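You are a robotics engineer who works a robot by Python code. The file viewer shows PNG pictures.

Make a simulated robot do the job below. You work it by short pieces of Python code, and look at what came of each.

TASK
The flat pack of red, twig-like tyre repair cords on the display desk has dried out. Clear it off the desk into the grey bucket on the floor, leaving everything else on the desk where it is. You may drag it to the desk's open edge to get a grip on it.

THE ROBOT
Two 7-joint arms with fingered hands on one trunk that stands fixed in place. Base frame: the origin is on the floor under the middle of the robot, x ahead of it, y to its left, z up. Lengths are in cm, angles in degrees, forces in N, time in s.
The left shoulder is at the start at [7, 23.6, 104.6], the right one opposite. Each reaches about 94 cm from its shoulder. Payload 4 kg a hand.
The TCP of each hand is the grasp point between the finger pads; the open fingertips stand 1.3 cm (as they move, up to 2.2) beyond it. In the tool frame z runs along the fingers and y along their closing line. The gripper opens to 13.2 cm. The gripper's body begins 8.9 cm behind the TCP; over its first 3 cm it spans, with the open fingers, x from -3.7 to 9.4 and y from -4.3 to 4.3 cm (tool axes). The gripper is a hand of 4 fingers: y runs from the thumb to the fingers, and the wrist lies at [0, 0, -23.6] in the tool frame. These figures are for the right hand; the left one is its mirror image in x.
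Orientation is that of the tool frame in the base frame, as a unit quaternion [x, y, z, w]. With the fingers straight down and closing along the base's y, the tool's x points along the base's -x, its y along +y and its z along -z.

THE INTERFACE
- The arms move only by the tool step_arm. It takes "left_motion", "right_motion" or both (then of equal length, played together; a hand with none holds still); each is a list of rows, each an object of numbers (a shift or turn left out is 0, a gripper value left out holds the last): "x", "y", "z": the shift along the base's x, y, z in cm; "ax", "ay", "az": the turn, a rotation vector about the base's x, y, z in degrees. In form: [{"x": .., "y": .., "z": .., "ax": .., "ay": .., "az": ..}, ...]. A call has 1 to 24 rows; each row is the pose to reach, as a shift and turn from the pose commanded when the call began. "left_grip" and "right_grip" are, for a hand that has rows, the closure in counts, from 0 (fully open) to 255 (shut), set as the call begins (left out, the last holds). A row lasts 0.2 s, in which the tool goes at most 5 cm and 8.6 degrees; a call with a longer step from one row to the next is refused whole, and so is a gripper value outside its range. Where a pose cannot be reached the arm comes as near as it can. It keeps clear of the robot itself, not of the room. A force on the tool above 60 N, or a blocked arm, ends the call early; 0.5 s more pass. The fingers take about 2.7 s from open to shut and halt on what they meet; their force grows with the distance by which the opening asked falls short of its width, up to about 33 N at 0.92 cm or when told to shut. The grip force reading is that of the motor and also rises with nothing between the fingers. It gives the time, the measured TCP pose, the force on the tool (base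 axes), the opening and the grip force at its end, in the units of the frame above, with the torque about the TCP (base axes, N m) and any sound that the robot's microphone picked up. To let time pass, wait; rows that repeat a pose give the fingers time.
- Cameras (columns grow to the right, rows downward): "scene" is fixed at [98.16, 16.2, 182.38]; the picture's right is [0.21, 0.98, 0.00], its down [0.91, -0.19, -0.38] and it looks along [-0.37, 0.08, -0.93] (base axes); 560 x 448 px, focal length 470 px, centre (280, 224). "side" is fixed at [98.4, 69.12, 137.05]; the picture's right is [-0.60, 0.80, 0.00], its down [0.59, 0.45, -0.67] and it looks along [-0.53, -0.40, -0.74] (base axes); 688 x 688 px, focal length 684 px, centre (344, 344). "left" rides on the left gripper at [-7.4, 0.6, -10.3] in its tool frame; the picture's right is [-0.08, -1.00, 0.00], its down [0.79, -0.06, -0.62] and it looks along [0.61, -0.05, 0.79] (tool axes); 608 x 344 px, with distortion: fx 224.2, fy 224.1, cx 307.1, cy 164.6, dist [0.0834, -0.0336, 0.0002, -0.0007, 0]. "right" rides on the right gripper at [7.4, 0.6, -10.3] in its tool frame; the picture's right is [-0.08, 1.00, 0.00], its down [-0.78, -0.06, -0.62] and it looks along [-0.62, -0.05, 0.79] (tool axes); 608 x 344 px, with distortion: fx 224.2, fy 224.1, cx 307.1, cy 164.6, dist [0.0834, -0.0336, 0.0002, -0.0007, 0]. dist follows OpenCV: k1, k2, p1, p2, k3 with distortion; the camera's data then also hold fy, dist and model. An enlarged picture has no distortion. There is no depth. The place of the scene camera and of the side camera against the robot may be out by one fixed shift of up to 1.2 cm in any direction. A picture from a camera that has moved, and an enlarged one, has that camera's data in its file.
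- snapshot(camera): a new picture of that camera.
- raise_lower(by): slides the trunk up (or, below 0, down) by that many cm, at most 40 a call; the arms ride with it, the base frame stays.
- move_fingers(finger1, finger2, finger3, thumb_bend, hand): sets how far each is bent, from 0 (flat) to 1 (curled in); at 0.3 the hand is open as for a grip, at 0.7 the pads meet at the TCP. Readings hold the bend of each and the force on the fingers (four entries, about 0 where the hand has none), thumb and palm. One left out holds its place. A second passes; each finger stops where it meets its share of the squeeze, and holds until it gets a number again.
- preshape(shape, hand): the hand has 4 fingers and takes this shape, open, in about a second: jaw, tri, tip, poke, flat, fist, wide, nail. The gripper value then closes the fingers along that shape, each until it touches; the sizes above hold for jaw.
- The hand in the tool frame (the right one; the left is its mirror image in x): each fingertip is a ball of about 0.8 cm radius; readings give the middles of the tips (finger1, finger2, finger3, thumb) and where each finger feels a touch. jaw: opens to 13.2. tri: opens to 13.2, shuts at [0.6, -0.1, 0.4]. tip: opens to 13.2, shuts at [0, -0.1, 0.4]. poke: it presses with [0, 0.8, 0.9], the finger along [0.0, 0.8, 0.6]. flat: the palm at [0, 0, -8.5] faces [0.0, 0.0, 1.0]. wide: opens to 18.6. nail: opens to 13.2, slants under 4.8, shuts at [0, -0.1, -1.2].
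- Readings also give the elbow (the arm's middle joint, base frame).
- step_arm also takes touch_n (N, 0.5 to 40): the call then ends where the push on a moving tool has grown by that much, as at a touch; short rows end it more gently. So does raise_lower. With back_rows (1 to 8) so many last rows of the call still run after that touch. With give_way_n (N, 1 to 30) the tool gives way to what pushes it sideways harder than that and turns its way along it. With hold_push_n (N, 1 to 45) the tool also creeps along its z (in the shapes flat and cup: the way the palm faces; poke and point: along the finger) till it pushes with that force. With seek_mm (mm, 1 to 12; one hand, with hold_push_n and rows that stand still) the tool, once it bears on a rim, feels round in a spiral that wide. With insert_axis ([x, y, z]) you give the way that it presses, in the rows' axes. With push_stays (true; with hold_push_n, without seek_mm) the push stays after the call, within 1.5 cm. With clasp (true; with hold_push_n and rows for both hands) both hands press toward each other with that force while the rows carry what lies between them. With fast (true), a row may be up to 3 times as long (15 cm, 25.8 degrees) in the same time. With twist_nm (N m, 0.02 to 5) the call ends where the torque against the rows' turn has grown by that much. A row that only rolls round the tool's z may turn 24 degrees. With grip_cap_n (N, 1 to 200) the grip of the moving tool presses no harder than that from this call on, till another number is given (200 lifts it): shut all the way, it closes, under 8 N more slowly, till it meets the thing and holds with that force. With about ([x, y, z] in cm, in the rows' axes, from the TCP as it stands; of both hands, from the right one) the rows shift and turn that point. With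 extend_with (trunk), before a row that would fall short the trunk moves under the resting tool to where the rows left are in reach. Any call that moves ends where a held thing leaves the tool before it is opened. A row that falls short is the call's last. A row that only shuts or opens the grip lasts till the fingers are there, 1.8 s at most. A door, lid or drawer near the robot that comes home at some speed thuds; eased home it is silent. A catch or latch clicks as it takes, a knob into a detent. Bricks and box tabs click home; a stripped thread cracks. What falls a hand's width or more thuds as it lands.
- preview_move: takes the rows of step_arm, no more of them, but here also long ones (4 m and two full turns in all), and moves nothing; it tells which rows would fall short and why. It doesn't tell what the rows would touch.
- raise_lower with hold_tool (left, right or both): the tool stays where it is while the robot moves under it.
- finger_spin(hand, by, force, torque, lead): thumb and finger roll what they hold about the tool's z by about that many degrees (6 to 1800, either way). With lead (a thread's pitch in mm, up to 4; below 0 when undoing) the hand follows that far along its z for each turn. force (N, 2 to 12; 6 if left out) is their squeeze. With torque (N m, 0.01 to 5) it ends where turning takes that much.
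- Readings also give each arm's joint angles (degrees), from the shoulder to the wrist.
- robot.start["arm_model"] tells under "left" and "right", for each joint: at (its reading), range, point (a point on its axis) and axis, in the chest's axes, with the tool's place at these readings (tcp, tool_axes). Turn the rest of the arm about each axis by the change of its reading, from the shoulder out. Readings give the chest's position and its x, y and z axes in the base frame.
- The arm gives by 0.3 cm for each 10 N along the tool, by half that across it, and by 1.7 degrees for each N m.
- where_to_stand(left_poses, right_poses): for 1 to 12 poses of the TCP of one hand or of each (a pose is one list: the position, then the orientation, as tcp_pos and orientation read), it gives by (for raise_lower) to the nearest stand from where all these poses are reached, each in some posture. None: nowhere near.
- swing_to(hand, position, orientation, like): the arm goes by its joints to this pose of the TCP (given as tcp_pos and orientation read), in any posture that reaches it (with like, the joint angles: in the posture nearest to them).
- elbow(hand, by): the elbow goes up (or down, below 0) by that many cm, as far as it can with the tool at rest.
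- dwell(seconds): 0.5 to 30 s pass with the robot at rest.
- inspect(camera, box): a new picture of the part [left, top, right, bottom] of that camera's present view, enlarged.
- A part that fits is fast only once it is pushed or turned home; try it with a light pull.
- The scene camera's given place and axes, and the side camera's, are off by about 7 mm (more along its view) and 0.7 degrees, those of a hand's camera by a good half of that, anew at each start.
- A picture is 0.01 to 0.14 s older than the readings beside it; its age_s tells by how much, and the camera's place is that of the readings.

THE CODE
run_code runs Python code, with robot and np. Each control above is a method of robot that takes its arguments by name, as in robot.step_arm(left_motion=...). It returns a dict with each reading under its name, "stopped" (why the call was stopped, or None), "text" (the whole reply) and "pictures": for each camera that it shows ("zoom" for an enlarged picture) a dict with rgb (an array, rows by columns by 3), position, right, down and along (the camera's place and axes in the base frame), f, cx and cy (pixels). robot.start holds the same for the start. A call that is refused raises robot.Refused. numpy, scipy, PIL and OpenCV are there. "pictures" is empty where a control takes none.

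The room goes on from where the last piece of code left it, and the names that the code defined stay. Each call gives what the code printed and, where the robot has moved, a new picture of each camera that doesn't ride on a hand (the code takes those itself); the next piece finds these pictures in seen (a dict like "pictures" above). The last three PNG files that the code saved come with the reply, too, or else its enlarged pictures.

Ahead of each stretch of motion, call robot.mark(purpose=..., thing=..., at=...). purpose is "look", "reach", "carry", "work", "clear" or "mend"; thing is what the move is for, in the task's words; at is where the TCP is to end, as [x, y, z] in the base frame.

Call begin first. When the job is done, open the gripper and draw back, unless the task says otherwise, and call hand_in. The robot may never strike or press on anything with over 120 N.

Request:
begin()

```text
The code runs in /workdir/runs/start0.
time: 0.0
left_tcp_pos: [40.37, 52.76, 90.58]
left_orientation: [0.0, 1.0, 0.0, 0.0]
left_ft_force: [-0.6, -0.5, 1.0]
left_wrist_torque: [0.0, -0.05, -0.01]
left_width: 13.17
left_grip_force: 0.1
left_shape: jaw
left_bend: [0.3, 0.3, 0.3, 0.3]
left_finger forces: [0.0, 0.0, 0.0, 0.0, 0.1, 0.1]
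left_fingertips: [[-2.27, 7.43, 0.49], [0.0, 7.36, 0.51], [2.31, 7.45, 0.48], [-0.06, -7.64, 0.36]]
left_joint angles: [-2.3, 135.2, -9.9, 107.1, -62.1, 39.0, -156.0]
left_elbow: [11.18, 48.43, 128.83]
right_tcp_pos: [55.85, 0.73, 99.17]
right_orientation: [0.001, 1.0, -0.001, -0.001]
right_ft_force: [-0.3, 0.9, -0.8]
right_wrist_torque: [-0.02, 0.02, -0.02]
right_width: 13.21
right_grip_force: 0.1
right_shape: jaw
right_bend: [0.3, 0.3, 0.3, 0.3]
right_finger forces: [0.0, 0.0, 0.1, 0.0, 0.0, 0.1]
right_fingertips: [[2.3, 7.44, 0.52], [-0.01, 7.42, 0.46], [-2.26, 7.47, 0.46], [0.01, -7.47, 0.39]]
right_joint angles: [133.5, -3.0, -117.9, 66.6, -83.7, 51.1, 61.3]
right_elbow: [33.32, -18.95, 127.31]
trunk travel left (down, up): [-52.5, 41.5]
chest position: [0.28, 0.14, 104.62]
chest axes: [[1.0, 0.0, -0.003], [0.0, 1.0, -0.002], [0.003, 0.002, 1.0]]
at 0 s; pictures: scene, side
```

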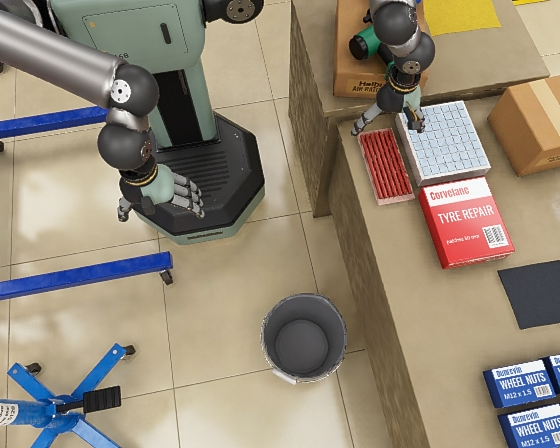

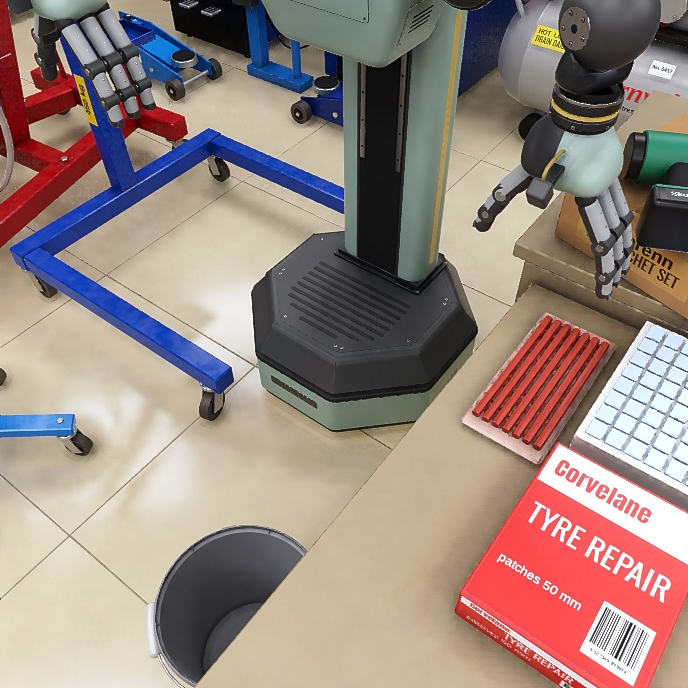

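```python
import numpy as np
from PIL import Image
print(robot.start.keys())
for k,v in robot.start['pictures'].items():
    print(k,{a:b for a,b in v.items() if a!='rgb'})
print(robot.start['arm_model'])
z1=robot.inspect(camera='side',box=[420,270,660,510])
z2=robot.inspect(camera='scene',box=[320,90,460,230])
z3=robot.snapshot(camera='left')
for n,z in (('z1',z1),('z2',z2),('z3',z3)):
    for k,v in z['pictures'].items():
        print(n,k,{a:b for a,b in v.items() if a!='rgb'},v['rgb'].shape)
        Image.fromarray(v['rgb']).save(n+'.png')
```

```text
dict_keys(['stopped', 'text', 'time', 'left_tcp_pos', 'left_orientation', 'left_ft_force', 'left_wrist_torque', 'left_width', 'left_grip_force', 'left_shape', 'left_bend', 'left_finger forces', 'left_fingertips', 'left_joint angles', 'left_elbow', 'right_tcp_pos', 'right_orientation', 'right_ft_force', 'right_wrist_torque', 'right_width', 'right_grip_force', 'right_shape', 'right_bend', 'right_finger forces', 'right_fingertips', 'right_joint angles', 'right_elbow', 'trunk travel left (down, up)', 'chest position', 'chest axes', 'pictures', 'arm_model'])
scene {'position': array([ 98.16,  16.2 , 182.38]), 'right': array([0.2056, 0.9786, 0.    ]), 'down': array([ 0.9052, -0.1902, -0.38  ]), 'along': array([-0.3719,  0.0781, -0.925 ]), 'f': 469.7, 'cx': 280.0, 'cy': 224.0, 'age_s': 0.101}
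right {'position': array([ 48.57,   1.27, 109.23]), 'right': array([ 0.0797,  0.9969, -0.0012]), 'down': array([ 0.7856, -0.0622,  0.6156]), 'along': array([ 0.6136, -0.05  , -0.7881]), 'f': 224.2, 'cx': 307.1, 'cy': 164.6, 'fy': 224.1, 'dist': array([ 0.0834, -0.0336,  0.0002, -0.0007,  0.    ]), 'model': 'radial', 'age_s': 0.078}
left {'position': array([ 48.01,  53.28, 100.87]), 'right': array([ 7.81e-02, -9.97e-01,  1.00e-04]), 'down': array([-0.7842, -0.0614,  0.6175]), 'along': array([-0.6157, -0.0483, -0.7865]), 'f': 224.2, 'cx': 307.1, 'cy': 164.6, 'fy': 224.1, 'dist': array([ 0.0834, -0.0336,  0.0002, -0.0007,  0.    ]), 'model': 'radial', 'age_s': 0.073}
side {'position': array([ 98.4 ,  69.12, 137.05]), 'right': array([-0.6033,  0.7975,  0.    ]), 'down': array([ 0.5922,  0.448 , -0.6698]), 'along': array([-0.5342, -0.4041, -0.7426]), 'f': 684.1, 'cx': 344.0, 'cy': 344.0, 'age_s': 0.091}
{'left': {'at': [-2.3, 135.24, -9.86, 107.1, -62.12, 39.03, -155.95], 'range': [[-66.0, 170.0], [-23.0, 147.0], [-147.0, 147.0], [2.0, 144.0], [-84.0, 84.0], [-115.0, 115.0], [-172.0, 172.0]], 'point': [[6.68, 16.02, 0.08], [6.68, 23.35, 0.09], [6.96, 30.67, 7.5], [10.68, 48.14, 24.29], [37.69, 47.84, 16.23], [39.73, 52.37, 10.15], [39.76, 52.39, 4.65]], 'axis': [[0.0, -1.0, -0.002], [0.9993, 0.0001, -0.0372], [-0.0264, -0.7028, -0.7109], [-0.1969, 0.7009, -0.6856], [-0.3133, -0.7076, -0.6334], [-0.9132, 0.4074, -0.0033], [-0.0049, -0.0029, 1.0]], 'slides': [False, False, False, False, False, False, False], 'tcp': [39.85, 52.44, -13.48], 'tool_axes': [[-1.0, -0.0001, -0.0049], [-0.0001, 1.0, 0.0029], [0.0049, 0.0029, -1.0]]}, 'right': {'at': [133.51, -3.03, -117.92, 66.59, -83.66, 51.05, 61.35], 'range': [[-66.0, 170.0], [-23.0, 147.0], [-147.0, 147.0], [2.0, 144.0], [-84.0, 84.0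], [-115.0, 115.0], [-172.0, 172.0]], 'point': [[6.68, -16.43, 0.02], [6.68, -23.76, 0.0], [14.21, -23.22, 7.19], [32.68, -19.19, 22.8], [49.88, 3.14, 23.44], [55.26, 0.22, 18.52], [55.29, 0.23, 13.02]], 'axis': [[0.0, -1.0, -0.002], [0.6906, 0.0014, -0.7232], [0.7222, 0.0516, 0.6898], [-0.6282, 0.4663, 0.6228], [0.5477, -0.3035, 0.7797], [0.4799, 0.8773, 0.0045], [0.0049, 0.0024, -1.0]], 'slides': [False, False, False, False, False, False, False], 'tcp': [55.38, 0.28, -5.11], 'tool_axes': [[-1.0, 0.0004, -0.0049], [0.0004, 1.0, 0.0024], [0.0049, 0.0024, -1.0]]}}
z1 zoom {'position': array([ 98.4 ,  69.12, 137.05]), 'right': array([-0.6033,  0.7975,  0.    ]), 'down': array([ 0.5922,  0.448 , -0.6698]), 'along': array([-0.5342, -0.4041, -0.7426]), 'f': 1961.0, 'cx': -217.9, 'cy': 212.1, 'age_s': 0.091} (688, 688, 3)
z2 zoom {'position': array([ 98.16,  16.2 , 182.38]), 'right': array([0.2056, 0.9786, 0.    ]), 'down': array([ 0.9052, -0.1902, -0.38  ]), 'along': array([-0.3719,  0.0781, -0.925 ]), 'f': 1502.9, 'cx': -72.0, 'cy': 428.8, 'age_s': 0.101} (448, 560, 3)
z3 left {'position': array([ 48.01,  53.28, 100.87]), 'right': array([ 7.81e-02, -9.97e-01,  1.00e-04]), 'down': array([-0.7842, -0.0614,  0.6175]), 'along': array([-0.6157, -0.0483, -0.7865]), 'f': 224.2, 'cx': 307.1, 'cy': 164.6, 'fy': 224.1, 'dist': array([ 0.0834, -0.0336,  0.0002, -0.0007,  0.    ]), 'model': 'radial', 'age_s': 0.073} (344, 608, 3)
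at 0 s; pictures: z1.png, z2.png, z3.png
```

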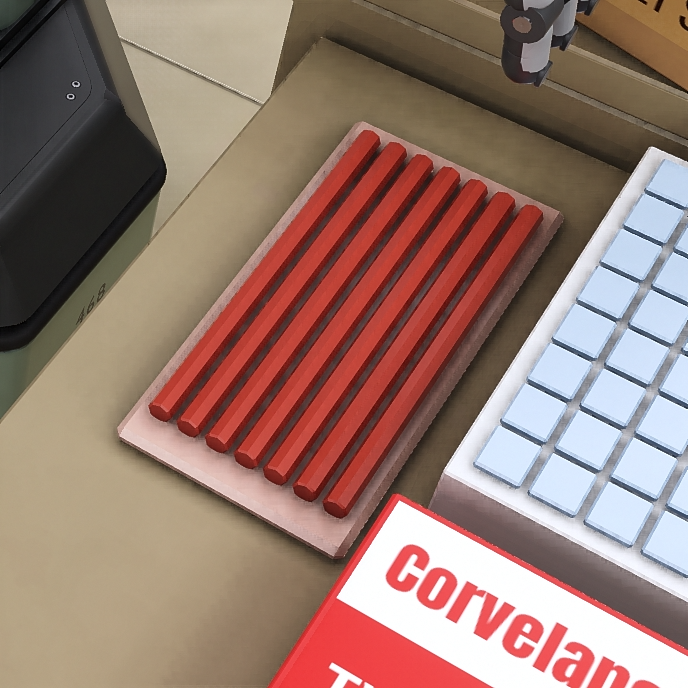

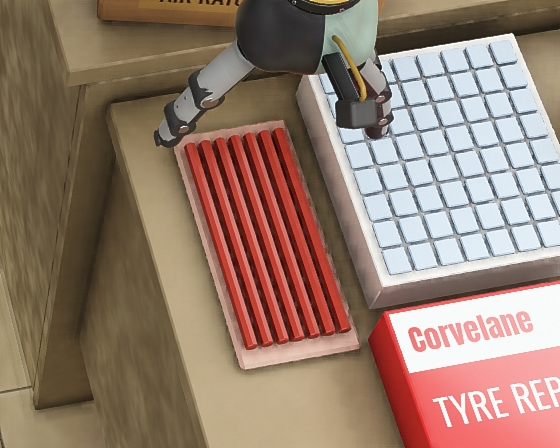

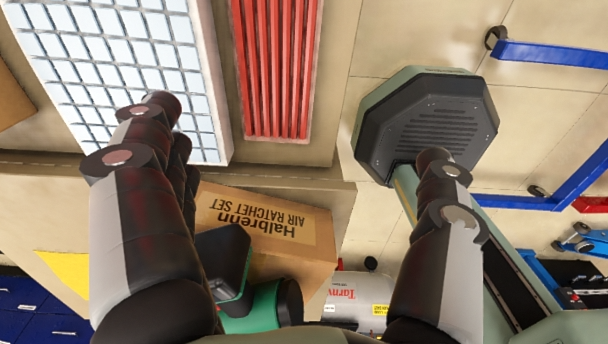

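```python
import cv2
def ray(c,u,v):
    if 'dist' in c and c.get('dist') is not None:
        K=np.array([[c['f'],0,c['cx']],[0,c['fy'],c['cy']],[0,0,1]])
        p=cv2.undistortPoints(np.array([[[u,v]]],float),K,np.array(c['dist']))[0,0]
    else: p=[(u-c['cx'])/c['f'],(v-c['cy'])/c['f']]
    d=c['along']+p[0]*c['right']+p[1]*c['down']
    return np.array(c['position']),d/np.linalg.norm(d)
def tri(*obs):
    A=np.zeros((3,3));b=np.zeros(3);rs=[ray(*o) for o in obs]
    for o,d in rs:
        M=np.eye(3)-np.outer(d,d);A+=M;b+=M@o
    p=np.linalg.solve(A,b)
    return p.round(2),[round(float(np.linalg.norm(np.cross(p-o,d))),2) for o,d in rs]
def onz(c,u,v,z):
    o,d=ray(c,u,v);return (o+d*(z-o[2])/d[2]).round(2)
def proj(c,p):
    q=np.array(p)-c['position'];x=q@c['right']/(q@c['along']);y=q@c['down']/(q@c['along'])
    if c.get('dist') is not None:
        K=np.array([[c['f'],0,c['cx']],[0,c['fy'],c['cy']],[0,0,1]])
        return cv2.projectPoints(np.array([[x,y,1.]]),np.zeros(3),np.zeros(3),K,np.array(c['dist']))[0][0,0]
    return np.array([c['cx']+c['f']*x,c['cy']+c['f']*y])
Z1=z1['pictures']['zoom'];Z2=z2['pictures']['zoom'];L0=z3['pictures']['left']
S0=robot.start['pictures']['scene'];D0=robot.start['pictures']['side']
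print('c lowx highy',tri((Z1,565,213),(Z2,285,120)),tri((Z1,565,213),(Z2,285,120),(L0,243,142)))
print('c hix highy',tri((Z1,340,558),(Z2,358,348)))
print('c hix lowy',tri((Z1,117,433),(Z2,241,368)))
print('c lowx lowy',tri((Z1,358,122),(L0,310,143)))
print('desk corner',tri((Z1,320,38),(Z2,108,103)),tri((Z1,320,38),(Z2,108,103),(L0,331,166)))
print('white box',tri((Z1,652,148),(L0,226,166)), tri((Z1,444,472),(Z2,378,288)))
print('red box',tri((Z1,394,493),(Z2,386,313)))
a=robot.inspect(camera='left',box=[190,0,390,200]);Image.fromarray(a['pictures']['zoom']['rgb']).save('a.png')
b=robot.inspect(camera='scene',box=[240,270,380,410]);Image.fromarray(b['pictures']['zoom']['rgb']).save('b.png')
c=robot.inspect(camera='side',box=[130,488,330,688]);Image.fromarray(c['pictures']['zoom']['rgb']).save('c.png')
```

```text
c lowx highy (array([32.11, 61.6 , 73.07]), [0.35, 0.35]) (array([30.78, 61.54, 72.44]), [0.21, 1.14, 1.32])
c hix highy (array([53.5 , 61.49, 71.96]), [0.53, 0.53])
c hix lowy (array([53.29, 51.65, 71.73]), [0.4, 0.4])
c lowx lowy (array([27.92, 51.09, 69.22]), [0.15, 0.15])
desk corner (array([26.43, 47.45, 71.48]), [0.19, 0.19]) (array([25.95, 47.48, 71.49]), [0.17, 0.57, 0.74])
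white box (array([26.29, 63.57, 74.17]), [0.34, 0.34]) (array([50.18, 63.31, 75.5 ]), [0.53, 0.53])
red box (array([53.22, 62.44, 77.05]), [0.4, 0.4])
at 0 s; pictures: a.png, b.png, c.png
```

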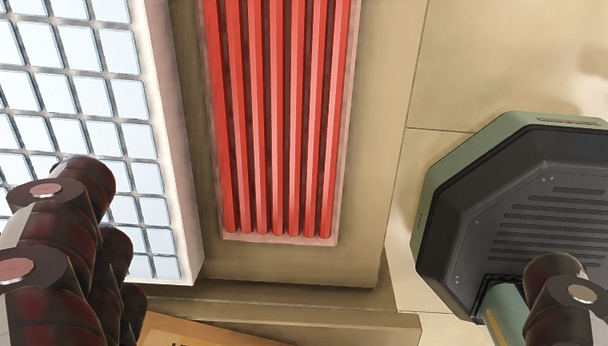

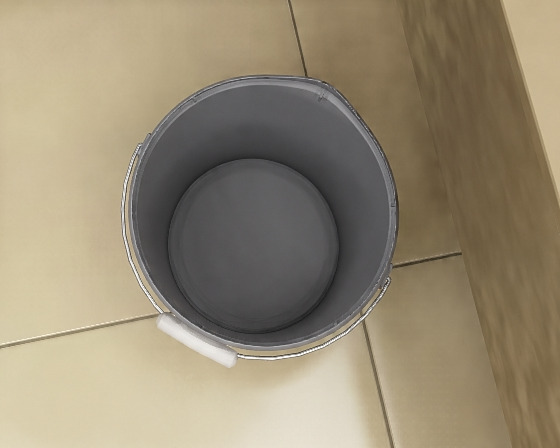

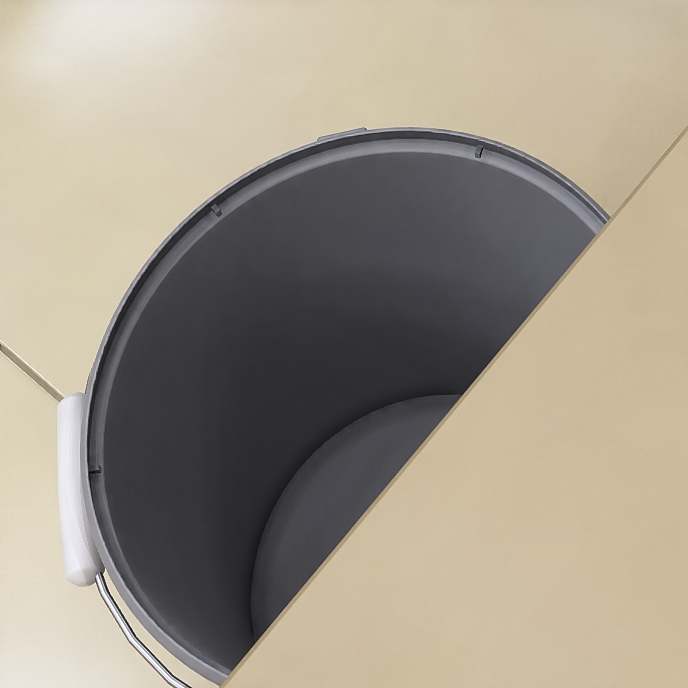

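```python
A=a['pictures']['zoom'];B=b['pictures']['zoom'];C=c['pictures']['zoom']
print({k:v for k,v in A.items() if k!='rgb'})
from scipy.optimize import least_squares
rimB=[(262,76),(200,89),(150,137),(132,200),(140,260),(170,310),(260,349),(330,333),(380,285),(397,215),(380,150),(330,88)]
rimC=[(410,128),(300,150),(200,205),(130,290),(92,385),(520,150),(605,213),(130,600),(215,682)]
def res(p):
    r=[]
    for cam,pts in((B,rimB),(C,rimC)):
        for u,v in pts:
            o,d=ray(cam,u,v);q=o+d*(p[2]-o[2])/d[2];r.append(np.hypot(q[0]-p[0],q[1]-p[1])-p[3])
    return r
s=least_squares(res,[65,35,28,14]);print(s.x,np.round(s.fun,2))
for z in (0.5,1,2):
    pts=np.array([onz(B,u,v,z) for u,v in[(250,158),(168,245),(255,331),(339,245)]]);print(pts, pts.mean(0))
print('desk foot',[onz(B,u,v,0) for u,v in[(402,0),(462,253),(505,440)]])
for z in (71,71.5,72):
    print('z',z)
    print(' edge scene',[onz(Z2,u,v,z) for u,v in[(108,103),(212,447)]],onz(B,503,0,z),onz(B,559,190,z))
    print(' edge side',[onz(Z1,u,v,z) for u,v in[(320,38),(0,420)]],onz(C,686,128,z),onz(C,222,686,z))
    print(' edge left',[onz(A,u,v,z) for u,v in[(377,288),(424,0)]])
    print(' pack left',[onz(A,u,v,z+.3) for u,v in[(222,240),(337,246),(362,0),(199,0)]])
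    print(' pack side',[onz(Z1,u,v,z+.3) for u,v in[(565,213),(358,122),(117,433),(340,556)]])
    print(' pack scene',[onz(Z2,u,v,z+.3) for u,v in[(285,120),(172,135),(241,368),(358,348)]])
d=robot.inspect(camera='side',box=[450,350,570,470]);Image.fromarray(d['pictures']['zoom']['rgb']).save('d.png')
e=robot.inspect(camera='scene',box=[270,80,450,260]);Image.fromarray(e['pictures']['zoom']['rgb']).save('e.png')
f=robot.snapshot(camera='right');Image.fromarray(f['pictures']['right']['rgb']).save('f.png')
```

```text
{'position': array([ 48.01,  53.28, 100.87]), 'right': array([ 7.81e-02, -9.97e-01,  1.00e-04]), 'down': array([-0.7842, -0.0614,  0.6175]), 'along': array([-0.6157, -0.0483, -0.7865]), 'f': 398.0, 'cx': 332.9, 'cy': 282.9, 'age_s': 0.073}
[74.81909055 29.46206493 26.29507654 13.76275083] [-0.74 -0.45 -0.33 -0.24  0.19  0.66  0.73  0.66  0.45 -0.11 -0.54  0.01
  0.48  0.09 -0.02 -0.39 -0.6   0.74  0.74 -0.78 -0.55]
[[65.67 31.16  0.5 ]
 [73.68 19.4   0.5 ]
 [85.26 27.3   0.5 ]
 [77.83 39.18  0.5 ]] [75.61 29.26  0.5 ]
[[65.75 31.12  1.  ]
 [73.74 19.4   1.  ]
 [85.3  27.27  1.  ]
 [77.89 39.12  1.  ]] [75.67   29.2275  1.    ]
[[65.93 31.04  2.  ]
 [73.88 19.38  2.  ]
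 [85.37 27.21  2.  ]
 [78.   38.99  2.  ]] [75.795 29.155  2.   ]
desk foot [array([50.13, 54.38,  0.  ]), array([81.66, 53.25,  0.  ]), array([102.52,  52.35,   0.  ])]
z 71
 edge scene [array([26.32, 47.47, 71.  ]), array([59.57, 47.44, 71.  ])] [70.43 47.13 71.  ] [85.21 47.03 71.  ]
 edge side [array([25.67, 47.35, 71.  ]), array([54.69, 47.36, 71.  ])] [72.24 47.41 71.  ] [91.97 47.48 71.  ]
 edge left [array([24.34, 47.16, 71.  ]), array([47.02, 47.6 , 71.  ])]
 pack left [array([28.84, 61.46, 71.3 ]), array([29.01, 51.43, 71.3 ]), array([46.74, 51.41, 71.3 ]), array([45.97, 61.26, 71.3 ])]
 pack side [array([29.83, 61.55, 71.3 ]), array([30.18, 51.53, 71.3 ]), array([52.54, 51.64, 71.3 ]), array([52.38, 61.58, 71.3 ])]
 pack scene [array([31.39, 62.06, 71.3 ]), array([30.85, 52.  , 71.3 ]), array([53.5 , 51.57, 71.3 ]), array([53.74, 61.43, 71.3 ])]
z 71.5
 edge scene [array([26.64, 47.33, 71.5 ]), array([59.74, 47.3 , 71.5 ])] [70.55 46.99 71.5 ] [85.26 46.89 71.5 ]
 edge side [array([26.22, 47.52, 71.5 ]), array([55.02, 47.53, 71.5 ])] [72.43 47.57 71.5 ] [92.02 47.65 71.5 ]
 edge left [array([24.73, 47.26, 71.5 ]), array([47.04, 47.7 , 71.5 ])]
 pack left [array([29.17, 61.33, 71.8 ]), array([29.33, 51.46, 71.8 ]), array([46.76, 51.44, 71.8 ]), array([46.  , 61.13, 71.8 ])]
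 pack side [array([30.35, 61.61, 71.8 ]), array([30.7 , 51.66, 71.8 ]), array([52.89, 51.78, 71.8 ]), array([52.73, 61.64, 71.8 ])]
 pack scene [array([31.69, 61.85, 71.8 ]), array([31.16, 51.84, 71.8 ]), array([53.7 , 51.41, 71.8 ]), array([53.94, 61.23, 71.8 ])]
z 72
 edge scene [array([26.96, 47.19, 72.  ]), array([59.92, 47.16, 72.  ])] [70.67 46.85 72.  ] [85.32 46.75 72.  ]
 edge side [array([26.77, 47.68, 72.  ]), array([55.35, 47.69, 72.  ])] [72.63 47.74 72.  ] [92.07 47.81 72.  ]
 edge left [array([25.13, 47.36, 72.  ]), array([47.06, 47.79, 72.  ])]
 pack left [array([29.49, 61.19, 72.3 ]), array([29.65, 51.49, 72.3 ]), array([46.78, 51.47, 72.3 ]), array([46.04, 60.99, 72.3 ])]
 pack side [array([30.87, 61.67, 72.3 ]), array([31.22, 51.79, 72.3 ]), array([53.24, 51.91, 72.3 ]), array([53.08, 61.69, 72.3 ])]
 pack scene [array([32.  , 61.64, 72.3 ]), array([31.46, 51.68, 72.3 ]), array([53.9 , 51.25, 72.3 ]), array([54.14, 61.02, 72.3 ])]
at 0 s; pictures: d.png, e.png, f.png
```

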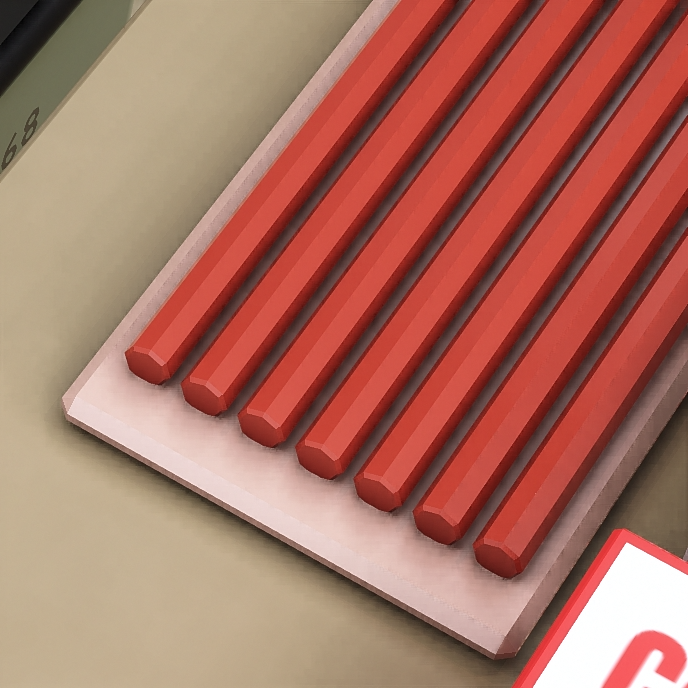

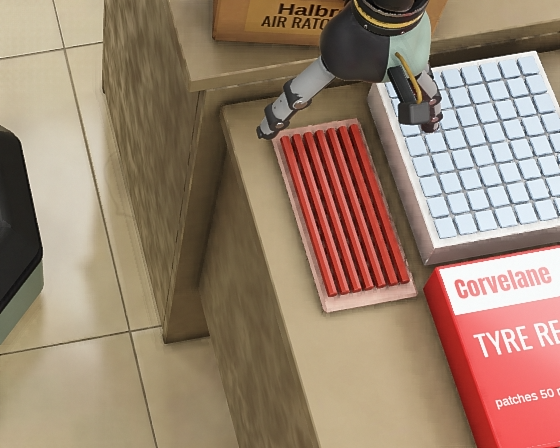

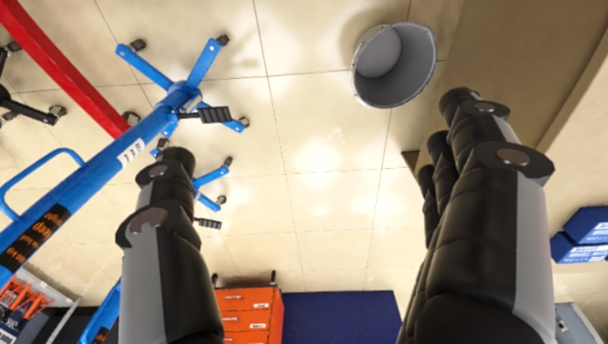

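```python
g=robot.inspect(camera='right',box=[330,0,608,200]);G=g['pictures']['zoom'];Image.fromarray(G['rgb']).save('g.png')
h=robot.inspect(camera='scene',box=[315,110,375,170]);H=h['pictures']['zoom'];Image.fromarray(H['rgb']).save('h.png')
i=robot.inspect(camera='right',box=[335,10,455,120]);I=i['pictures']['zoom'];Image.fromarray(I['rgb']).save('i.png')
for X in (G,H,I):print({k:v for k,v in X.items() if k!='rgb'},X['rgb'].shape)
```

```text
{'position': array([ 48.57,   1.27, 109.23]), 'right': array([ 0.0797,  0.9969, -0.0012]), 'down': array([ 0.7856, -0.0622,  0.6156]), 'along': array([ 0.6136, -0.05  , -0.7881]), 'f': 391.3, 'cx': 49.3, 'cy': 283.9, 'age_s': 0.078} (346, 608, 3)
{'position': array([ 98.16,  16.2 , 182.38]), 'right': array([0.2056, 0.9786, 0.    ]), 'down': array([ 0.9052, -0.1902, -0.38  ]), 'along': array([-0.3719,  0.0781, -0.925 ]), 'f': 3506.8, 'cx': -205.3, 'cy': 851.2, 'age_s': 0.101} (448, 560, 3)
{'position': array([ 48.57,   1.27, 109.23]), 'right': array([ 0.0797,  0.9969, -0.0012]), 'down': array([ 0.7856, -0.0622,  0.6156]), 'along': array([ 0.6136, -0.05  , -0.7881]), 'f': 726.0, 'cx': 27.3, 'cy': 486.0, 'age_s': 0.078} (346, 608, 3)
at 0 s; pictures: g.png, h.png, i.png
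```

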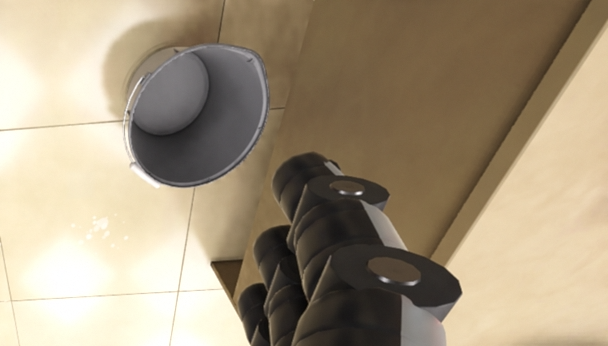

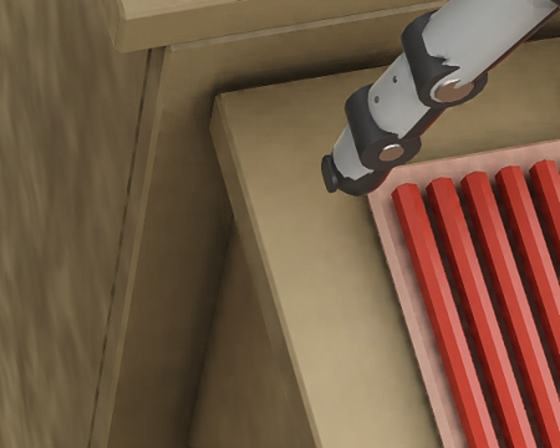

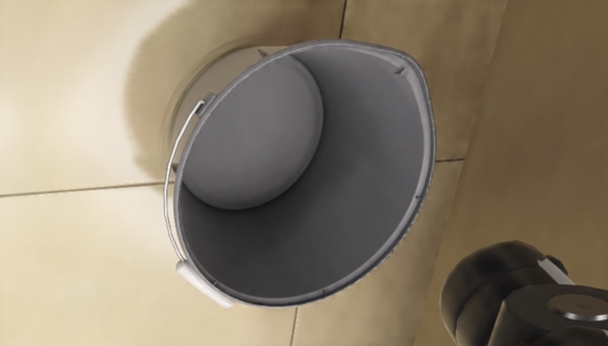

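```python
def ony(c,u,v,y):
    o,d=ray(c,u,v);return (o+d*(y-o[1])/d[1]).round(2)
print('top edge',[ony(G,u,v,47.4) for u,v in[(607,22),(445,268)]])
print('low edge',[ony(G,u,v,47.4) for u,v in[(588,0),(432,258)]])
print('foot',[onz(G,u,v,0) for u,v in[(315,0),(236,290)]])
print('scene slab',ony(H,218,94,47.4),ony(H,211,128,47.4))
print('other desk corner',tri((H,123,20),(D0,516,240)))
rimI=[(330,40),(260,62),(205,115),(176,180),(180,245),(220,290),(280,305),(350,285),(405,235),(435,160),(428,95)]
def res(p):
    r=[]
    for cam,pts in((B,rimB),(C,rimC),(I,rimI)):
        for u,v in pts:
            o,d=ray(cam,u,v);q=o+d*(p[2]-o[2])/d[2];r.append(np.hypot(q[0]-p[0],q[1]-p[1])-p[3])
    return r
s=least_squares(res,[65,35,28,14]);print(s.x,np.round(s.fun,2))
# cord top height
print('cord ends',tri((Z1,160,403),(Z2,251,343)),tri((Z1,338,500),(Z2,346,327)), 'card',tri((Z1,117,431),(Z2,241,367)),tri((Z1,340,554),(Z2,358,347)))
from scipy.spatial.transform import Rotation as R
R0=R.from_quat([0,1,0,0])
def q(th,yaw=0): return (R.from_euler('z',yaw,degrees=True)*R.from_euler('x',th,degrees=True)*R0).as_quat().round(4).tolist()
for th in (45,60,75,90):
    p=[[42,45.5,72]+q(th)]
    print(th,'L',robot.where_to_stand(left_poses=p)['text'],'| R',robot.where_to_stand(right_poses=p)['text'])
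for z in (40,30,25):
    p=[[75,29,z]+q(0)]
    print(z,'L',robot.where_to_stand(left_poses=p)['text'],'| R',robot.where_to_stand(right_poses=p)['text'])
```

```text
top edge [array([55.15, 47.4 , 69.98]), array([80.37, 47.4 , 70.13])]
low edge [array([53.74, 47.4 , 67.52]), array([80.32, 47.4 , 68.02])]
foot [array([57.21, 60.68,  0.  ]), array([141.65,  60.81,  -0.  ])]
scene slab [26.83 47.4  71.55] [26.78 47.4  69.25]
other desk corner (array([26.18, 43.56, 76.99]), [0.37, 0.37])
[74.55719721 29.50991178 25.5400158  13.93816487] [-1.   -0.7  -0.55 -0.4   0.1   0.63  0.77  0.7   0.47 -0.16 -0.66 -0.2
  0.5   0.22  0.2  -0.14 -0.36  0.63  0.51 -0.7  -0.61  0.29  0.21 -0.01
  0.05  0.09 -0.31 -0.34 -0.03  0.15  0.21  0.45]
cord ends (array([51.88, 52.63, 73.08]), [0.38, 0.38]) (array([52.19, 60.46, 73.51]), [0.46, 0.46]) card (array([53.26, 51.63, 71.84]), [0.38, 0.38]) (array([53.5 , 61.44, 72.18]), [0.53, 0.53])
45 L by: 20.0 | R by: None
60 L by: 20.0 | R by: -20.0
75 L by: 30.0 | R by: -20.0
90 L by: -50.0 | R by: -30.0
40 L by: None | R by: None
30 L by: None | R by: None
25 L by: None | R by: None
at 0 s; pictures: scene, side
```

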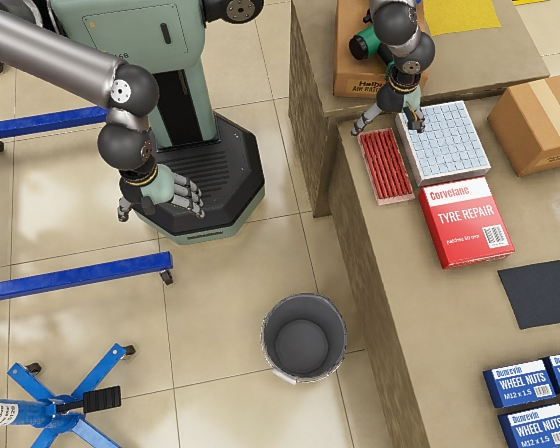

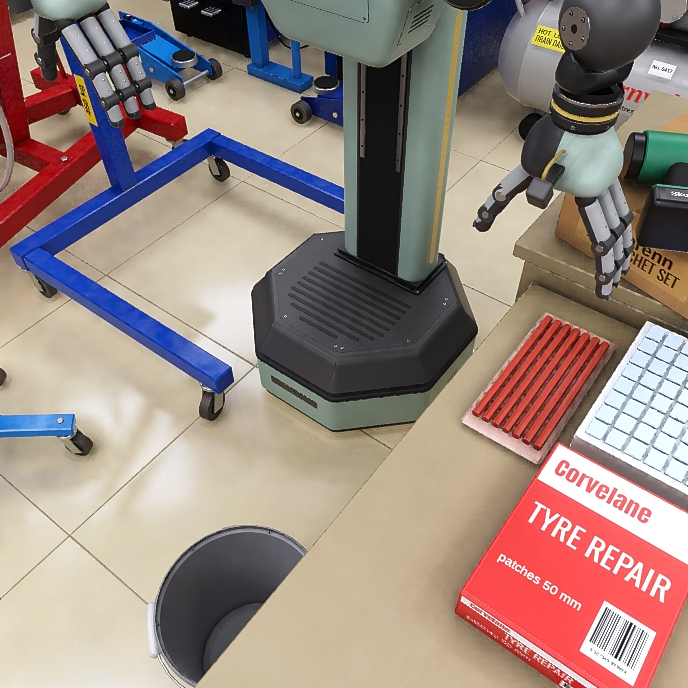

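```python
M=robot.start['arm_model']['left']
q0=np.array(M['at']);PT=np.array(M['point']);AX=np.array(M['axis']);AX/=np.linalg.norm(AX,axis=1)[:,None]
RG=np.array(M['range']);CH=np.array(robot.start['chest position']);CA=np.array(robot.start['chest axes']).T
T0=np.array(M['tool_axes']).T
def fk(qq,dz=0):
    Rm=np.eye(3);t=np.zeros(3);pts=[]
    for k in range(7):
        pts.append(Rm@PT[k]+t)
        Rk=R.from_rotvec(AX[k]*np.radians(qq[k]-q0[k])).as_matrix()
        t=Rm@(PT[k]-Rk@PT[k])+t;Rm=Rm@Rk
    c=CH+[0,0,dz]
    return c+CA@(Rm@np.array(M['tcp'])+t),CA@Rm@T0,np.array([c+CA@p for p in pts])
print(fk(q0))
def ik(p,Rt,seed,dz=0,w=0.002):
    def r(x):
        P,Rm,_=fk(x,dz)
        return np.r_[P-p,30*R.from_matrix(Rm@Rt.T).as_rotvec(),w*(x-seed)]
    s=least_squares(r,np.clip(seed,RG[:,0]+3.1,RG[:,1]-3.1),bounds=(RG[:,0]+3,RG[:,1]-3),max_nfev=60)
    return s.x,np.linalg.norm(s.fun[:6])
def ori(head,pitch,flip=False,roll=0):
    # head: heading of the fingers from +X toward +Y; pitch: down from level; fingers on top/far side
    h,pp=np.radians(head),np.radians(pitch)
    z=np.array([np.cos(h)*np.cos(pp),np.sin(h)*np.cos(pp),-np.sin(pp)])
    y=np.array([np.cos(h)*np.sin(pp),np.sin(h)*np.sin(pp),np.cos(pp)])
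    if flip:y=-y
    return np.c_[np.cross(y,z),y,z]@R.from_euler('z',roll,degrees=True).as_matrix()
rng=np.random.default_rng(0)
def sols(p,Rt,dz=0,n=14):
    out=[]
    for k in range(n):
        x,e=ik(np.array(p,float),Rt,rng.uniform(RG[:,0],RG[:,1]) if k else q0,dz)
        if e<0.3: out.append(x)
    out.sort(key=lambda x:fk(x,dz)[2][3][2])
    for x in out: print('   ',x.round(0),'elbow',fk(x,dz)[2][3].round(0))
    return out
for head,pitch,fl in((45,10,False),(60,10,False),(45,10,True)):
    print('grasp',head,pitch,fl);sols([39,45,72.2],ori(head,pitch,fl))
print('drag y=+X');sols([42,56.5,73],ori(0,90))
print('ratchet box',tri((S0,334,93),(D0,556,236)),'top',tri((S0,336,72),(D0,566,192)),'wrench',tri((S0,357,47),(D0,634,155)))
```

```text
(array([40.08956, 52.55304, 90.91557]), array([[-1.0000147e+00, -9.1300000e-05,  1.9000000e-03],
       [-1.0980000e-04,  1.0000058e+00,  9.0000000e-04],
       [-1.8998000e-03,  9.0030000e-04, -1.0000205e+00]]), array([[  6.96024,  16.16016, 104.64792],
       [  6.96027,  23.49018, 104.64326],
       [  7.2625 ,  30.825  , 112.03778],
       [ 11.03287,  48.32858, 128.78168],
       [ 38.01869,  48.01246, 120.64125],
       [ 40.04045,  52.5303 , 114.54607],
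       [ 40.05395,  52.5393 , 109.04594]]))
grasp 45 10 False
    [-36.   1.  -2. 134.  49. -15.  -7.] elbow [-11.  24.  75.]
    [-34. -20.  13. 135.  25. -13. -11.] elbow [-9. 12. 76.]
    [-34. -20.  13. 135.  25. -13. -11.] elbow [-9. 12. 76.]
grasp 60 10 False
    [-24. -13.  -3. 130.  58.  -7. -20.] elbow [-4. 15. 73.]
    [-24. -20.   2. 130.  50.  -6. -22.] elbow [-4. 12. 74.]
grasp 45 10 True
drag y=+X
    [ 136.   80. -144.   94.  -81.    6.  101.] elbow [ 14.  57. 108.]
    [ 136.   80. -144.   94.  -81.    6.  101.] elbow [ 14.  57. 108.]
    [105.   4. 106.  97.  71.  12. 169.] elbow [ 40.  29. 112.]
    [-25. 116.  -2.  99. -58.  19. 110.] elbow [ 16.  55. 117.]
    [-25. 120.  -6. 100. -52.  21. 112.] elbow [ 17.  54. 119.]
    [-32. 140. -24. 103. -19.  29. 128.] elbow [ 23.  47. 125.]
    [-34. 144. -27. 103. -12.  30. 131.] elbow [ 24.  45. 126.]
    [-34. 144. -27. 103. -12.  30. 131.] elbow [ 24.  45. 126.]
    [140.  27. 144. 103.   7.  30. 140.] elbow [ 28.  41. 126.]
    [140.  27. 144. 103.   7.  30. 140.] elbow [ 28.  41. 126.]
ratchet box (array([20.74, 47.55, 76.55]), [0.19, 0.19]) top (array([20.06, 47.29, 83.7 ]), [0.63, 0.63]) wrench (array([17.62, 53.  , 89.76]), [0.06, 0.06])
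at 0 s; pictures: none, as the robot has not moved
```

```python
def swivel(x,dz=0):
    P=fk(x,dz)[2];s,e,w=P[1],P[3],P[5];n=(w-s)/np.linalg.norm(w-s)
    dn=np.array([0,0,-1.]);dn-=n*(dn@n);dn/=np.linalg.norm(dn);lf=np.cross(dn,n)*-1
    if lf[1]<0: lf=-lf
    v=e-s;return np.degrees(np.arctan2(v@lf,v@dn))
def scan(p,Rt,dz=0,n=25):
    out=[]
    for k in range(n):
        x,e=ik(np.array(p,float),Rt,rng.uniform(RG[:,0],RG[:,1]) if k else q0,dz,w=0.0005)
        if e<0.3: out.append(x)
    out.sort(key=lambda x:swivel(x,dz));last=None
    for x in out:
        sw=swivel(x,dz)
        if last is None or np.abs(x-last).max()>20: print('    sw %4.0f'%sw,x.round(0),'elbow',fk(x,dz)[2][3].round(0));last=x
    return out
import time;t=time.time()
for dz in (0,15):
  for head in (30,50):
    for fl in (False,True):
        print('dz',dz,'head',head,'flip',fl);scan([40,45,72.2],ori(head,10,fl),dz,16)
print(time.time()-t)
r=robot.preview_move(left_motion=[{'x':1.5,'y':3,'z':-17}]);print(r['text'])
```

```text
dz 0 head 30 flip False
    sw    4 [-35. -20.  30. 135.  -6. -15.   3.] elbow [-10.  13.  76.]
    sw   78 [-41.  48. -22. 133.  72. -23.  19.] elbow [-7. 49. 84.]
dz 0 head 30 flip True
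    sw   49 [ -46.   22.    0.  135.   42.  -18. -166.] elbow [-14.  36.  80.]
dz 0 head 50 flip False
    sw  -16 [-29. -20.   8. 133.  34. -11. -16.] elbow [-6. 12. 75.]
    sw   28 [-25.  20. -21. 130.  81. -20.  -8.] elbow [-4. 35. 74.]
dz 0 head 50 flip True
    sw  -16 [-29. -20.   8. 133.  34. -11. 164.] elbow [-6. 12. 75.]
    sw    9 [-29.   4.  -8. 132.  62. -15. 169.] elbow [-7. 25. 73.]
dz 15 head 30 flip False
    sw    1 [-29. -20.  34. 109.  -9.   6.  -1.] elbow [-7. 13. 89.]
    sw   21 [-36.  -5.  16. 108.  13.   6.  10.] elbow [-11.  21.  90.]
    sw   70 [-33.  35. -26. 104.  62.  -8.  33.] elbow [-6. 42. 93.]
    sw   91 [-19.  48. -52. 101.  81. -19.  40.] elbow [ 1. 48. 95.]
dz 15 head 30 flip True
    sw   23 [ -37.   -3.   14.  108.   16.    6. -169.] elbow [-11.  23.  90.]
    sw   69 [ -33.   34.  -25.  104.   62.   -8. -147.] elbow [-7. 42. 93.]
    sw   79 [ 152.  139.  144.  103.   71.  -13. -144.] elbow [-4. 45. 94.]
    sw   81 [ -26.   42.  -38.  103.   72.  -14. -143.] elbow [-3. 45. 94.]
    sw   85 [ 156.  135.  137.  102.   76.  -16. -142.] elbow [-2. 46. 95.]
    sw   91 [ -19.   48.  -52.  101.   81.  -19. -140.] elbow [ 1. 48. 95.]
dz 15 head 50 flip False
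    sw  -16 [-26. -17.  14. 106.  31.   7.  -1.] elbow [-5. 14. 88.]
    sw   26 [-24.  16. -21. 101.  72. -10.  18.] elbow [-4. 32. 88.]
dz 15 head 50 flip True
    sw    8 [ -27.    2.   -6.  103.   55.   -1. -169.] elbow [-6. 24. 87.]
    sw   37 [ -20.   23.  -31.   99.   81.  -16. -159.] elbow [-2. 36. 88.]
20.291304111480713
every row is in reach
left fingertips at the last pose, as now bent (base frame): [[44.1, 63.1, 73.2], [41.8, 63.1, 73.2], [39.5, 63.1, 73.2], [41.8, 48.1, 73.3]]
at 0 s; pictures: scene, side
```

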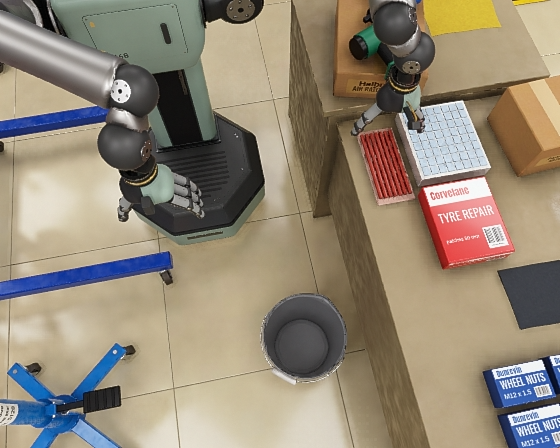

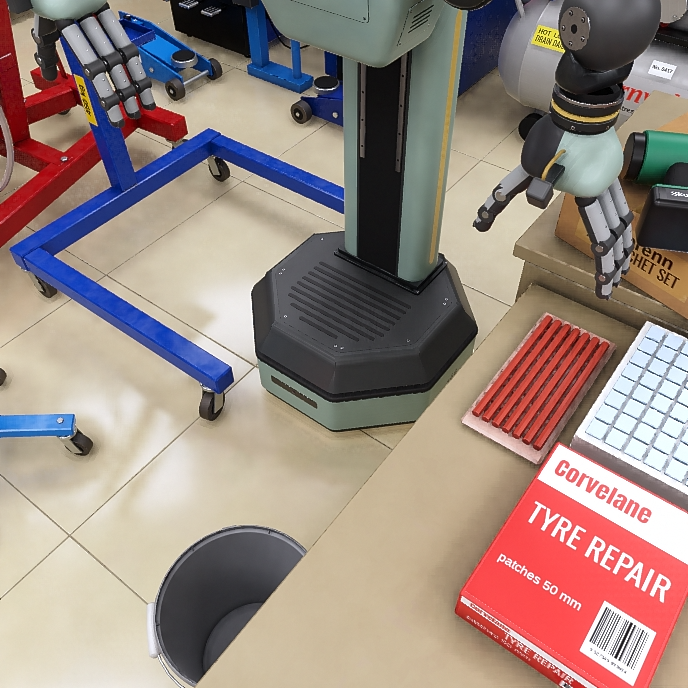

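```python
boxes={'desk':([26.3,47.3,69],[160,130,71.7]),'desk2':([-80,43.5,0],[26.3,130,77]),'rbox':([-25,47.2,77],[21.5,75,84.5]),'wrench':([0,49,84],[23,75,94]),
'white':([27,63,71],[51,85,76]),'red':([53,62,71],[78,83,77.5]),'pack':([34,39.7,71.5],[59,60,73])}
def dbox(p,b): return np.linalg.norm(np.maximum(0,np.maximum(np.array(b[0])-p,p-np.array(b[1]))))
def spheres(x,dz,op=4):
    P,Rm,J=fk(x,dz);S=[]
    for t in np.linspace(0,1,6):S.append(('upper',J[1]+(J[3]-J[1])*t,6.5))
    for t in np.linspace(0,1,6):S.append(('fore',J[3]+(J[4]-J[3])*t,5.5))
    S+=[('wrist',J[5],5),('wrist',J[6],5),('palm',P+Rm@[0,0,-12],5.2),('cam',P+Rm@[-7.4,.6,-10.8],2.5)]
    for v in ([2.3,op,1],[-2.3,op,1],[0,-op,1],[2.3,op+1,-3],[-2.3,op+1,-3],[0,-op-1,-3]):S.append(('fing',P+Rm@v,1.3))
    return S
def clear(x,dz,op=4,skip=()):
    return min((round(dbox(p,b)-r,1),n,k) for n,p,r in spheres(x,dz,op) for k,b in boxes.items() if k not in skip)
qa,e=ik(np.array([43.3,57.2,74.8]),ori(180,90),q0+[0,0,0,0,0,0,90]);print('drag start',qa.round(0),e,fk(qa)[2][3].round(0),clear(qa,0,skip=('pack','desk')))
qb,e=ik(np.array([47.4,51,74.8]),ori(210,90),qa);print('drag end',qb.round(0),e,fk(qb)[2][3].round(0),clear(qb,0,skip=('pack','desk')))
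for dz in (15,20):
  for seed in ([-28,0,0,105,45,0,5],[-28,15,-15,105,60,0,15]):
    qc,e=ik(np.array([38.5,34.5,73]),ori(45,8),np.array(seed,float),dz);print('dz',dz,'pre',qc.round(0),round(e,2))
    for t in np.linspace(0,1,11):
        x=qb+(qc-qb)*t;P,Rm,J=fk(x,dz);print('  ',round(t,1),P.round(0),'z',Rm[:,2].round(1),'elb',J[3].round(0),clear(x,dz))
```

```text
drag start [-26. 124.  -7.  97. -49.  26. -67.] 0.0004044271611055259 [ 18.  52. 121.] (np.float64(2.2), 'fing', 'white')
drag end [-35. 127.   7.  98. -52.  24. -29.] 0.0005080332274420786 [ 22.  51. 120.] (np.float64(7.3), 'fing', 'red')
dz 15 pre [-33. -10. -11. 106.  51.  13.   3.] 0.0
   0.0 [47. 51. 90.] z [ 0. -0. -1.] elb [ 22.  51. 135.] (np.float64(13.3), 'fing', 'red')
   0.1 [47. 48. 84.] z [ 0.1 -0.2 -1. ] elb [ 17.  55. 129.] (np.float64(8.7), 'fing', 'pack')
   0.2 [48. 45. 81.] z [ 0.3 -0.4 -0.8] elb [ 13.  58. 123.] (np.float64(4.7), 'fing', 'pack')
   0.3 [48. 42. 78.] z [ 0.5 -0.5 -0.7] elb [  8.  58. 116.] (np.float64(2.5), 'fing', 'pack')
   0.4 [49. 39. 77.] z [ 0.7 -0.5 -0.5] elb [  3.  57. 109.] (np.float64(-2.7), 'fore', 'wrench')
   0.5 [49. 38. 77.] z [ 0.8 -0.5 -0.3] elb [ -1.  53. 103.] (np.float64(-5.5), 'fore', 'wrench')
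   0.6 [49. 37. 77.] z [ 1.  -0.3 -0.1] elb [-4. 48. 97.] (np.float64(-3.6), 'fore', 'wrench')
   0.7 [48. 37. 77.] z [ 1. -0. -0.] elb [-7. 41. 93.] (np.float64(-1.3), 'fing', 'pack')
   0.8 [46. 37. 76.] z [1.  0.2 0. ] elb [-9. 34. 90.] (np.float64(-0.4), 'fing', 'pack')
   0.9 [43. 36. 75.] z [ 0.9  0.5 -0. ] elb [-9. 25. 89.] (np.float64(1.0), 'fing', 'pack')
   1.0 [39. 35. 73.] z [ 0.7  0.7 -0.1] elb [-9. 17. 89.] (np.float64(3.3), 'fing', 'pack')
dz 15 pre [-29.   2. -23. 104.  67.   6.   9.] 0.0
   0.0 [47. 51. 90.] z [ 0. -0. -1.] elb [ 22.  51. 135.] (np.float64(13.3), 'fing', 'red')
   0.1 [48. 49. 85.] z [ 0.2 -0.2 -1. ] elb [ 18.  55. 130.] (np.float64(8.8), 'fing', 'pack')
   0.2 [49. 46. 81.] z [ 0.3 -0.4 -0.9] elb [ 14.  57. 124.] (np.float64(4.8), 'fing', 'pack')
   0.3 [50. 44. 79.] z [ 0.5 -0.5 -0.7] elb [  9.  58. 117.] (np.float64(2.6), 'fing', 'pack')
   0.4 [50. 42. 77.] z [ 0.7 -0.5 -0.5] elb [  5.  57. 111.] (np.float64(-1.8), 'fore', 'wrench')
   0.5 [51. 40. 77.] z [ 0.9 -0.4 -0.3] elb [  1.  55. 105.] (np.float64(-5.5), 'fore', 'wrench')
   0.6 [50. 39. 77.] z [ 1.  -0.2 -0.2] elb [-2. 51. 99.] (np.float64(-4.9), 'fore', 'wrench')
   0.7 [49. 39. 76.] z [ 1.  0. -0.] elb [-4. 45. 95.] (np.float64(-1.3), 'fing', 'pack')
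   0.8 [47. 38. 76.] z [1.  0.3 0. ] elb [-6. 39. 91.] (np.float64(-1.3), 'fing', 'pack')
   0.9 [43. 37. 74.] z [ 0.9  0.5 -0. ] elb [-7. 31. 89.] (np.float64(0.4), 'fing', 'pack')
   1.0 [39. 35. 73.] z [ 0.7  0.7 -0.1] elb [-7. 24. 88.] (np.float64(3.3), 'fing', 'pack')
dz 20 pre [-29. -11.  -8.  95.  50.  18.   9.] 0.0
   0.0 [47. 51. 95.] z [ 0. -0. -1.] elb [ 22.  51. 140.] (np.float64(17.4), 'fing', 'red')
   0.1 [48. 49. 90.] z [ 0.2 -0.2 -1. ] elb [ 17.  55. 134.] (np.float64(14.2), 'fing', 'pack')
   0.2 [49. 47. 87.] z [ 0.3 -0.4 -0.8] elb [ 13.  58. 128.] (np.float64(10.6), 'fing', 'pack')
   0.3 [50. 45. 84.] z [ 0.5 -0.5 -0.7] elb [  8.  58. 121.] (np.float64(8.4), 'fing', 'pack')
   0.4 [51. 43. 83.] z [ 0.7 -0.5 -0.5] elb [  4.  56. 114.] (np.float64(1.3), 'fore', 'wrench')
   0.5 [51. 42. 82.] z [ 0.9 -0.4 -0.3] elb [ -0.  53. 107.] (np.float64(-5.0), 'fore', 'wrench')
   0.6 [50. 42. 80.] z [ 1.  -0.2 -0.1] elb [ -4.  48. 102.] (np.float64(-3.8), 'fore', 'wrench')
   0.7 [49. 41. 79.] z [ 1.  0. -0.] elb [-6. 41. 97.] (np.float64(-1.6), 'wrist', 'desk2')
   0.8 [46. 40. 77.] z [1.  0.3 0. ] elb [-7. 33. 94.] (np.float64(-1.3), 'fing', 'pack')
   0.9 [42. 38. 75.] z [ 0.9  0.5 -0. ] elb [-8. 25. 93.] (np.float64(-0.6), 'fing', 'pack')
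   1.0 [39. 35. 73.] z [ 0.7  0.7 -0.1] elb [-7. 17. 93.] (np.float64(3.3), 'fing', 'pack')
dz 20 pre [-26.   0. -21.  92.  66.  10.  17.] 0.0
   0.0 [47. 51. 95.] z [ 0. -0. -1.] elb [ 22.  51. 140.] (np.float64(17.4), 'fing', 'red')
   0.1 [48. 50. 90.] z [ 0.2 -0.2 -1. ] elb [ 18.  55. 135.] (np.float64(14.1), 'fing', 'red')
   0.2 [50. 48. 87.] z [ 0.4 -0.4 -0.9] elb [ 13.  58. 129.] (np.float64(10.5), 'fing', 'pack')
   0.3 [51. 47. 84.] z [ 0.6 -0.4 -0.7] elb [  9.  58. 122.] (np.float64(8.1), 'fing', 'pack')
   0.4 [52. 46. 82.] z [ 0.7 -0.4 -0.5] elb [  5.  57. 116.] (np.float64(1.7), 'fore', 'wrench')
   0.5 [52. 45. 81.] z [ 0.9 -0.3 -0.3] elb [  2.  54. 109.] (np.float64(-4.6), 'fore', 'wrench')
   0.6 [51. 44. 79.] z [ 1.  -0.2 -0.2] elb [ -1.  50. 104.] (np.float64(-5.2), 'fore', 'wrench')
   0.7 [49. 43. 78.] z [ 1.   0.1 -0.1] elb [-4. 44. 99.] (np.float64(-2.1), 'wrist', 'desk2')
   0.8 [46. 42. 76.] z [ 1.   0.3 -0. ] elb [-5. 38. 95.] (np.float64(-1.4), 'palm', 'pack')
   0.9 [43. 39. 74.] z [ 0.9  0.5 -0.1] elb [-6. 30. 93.] (np.float64(-0.2), 'fing', 'pack')
   1.0 [38. 35. 73.] z [ 0.7  0.7 -0.1] elb [-6. 23. 92.] (np.float64(3.3), 'fing', 'pack')
at 0 s; pictures: none, as the robot has not moved
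```

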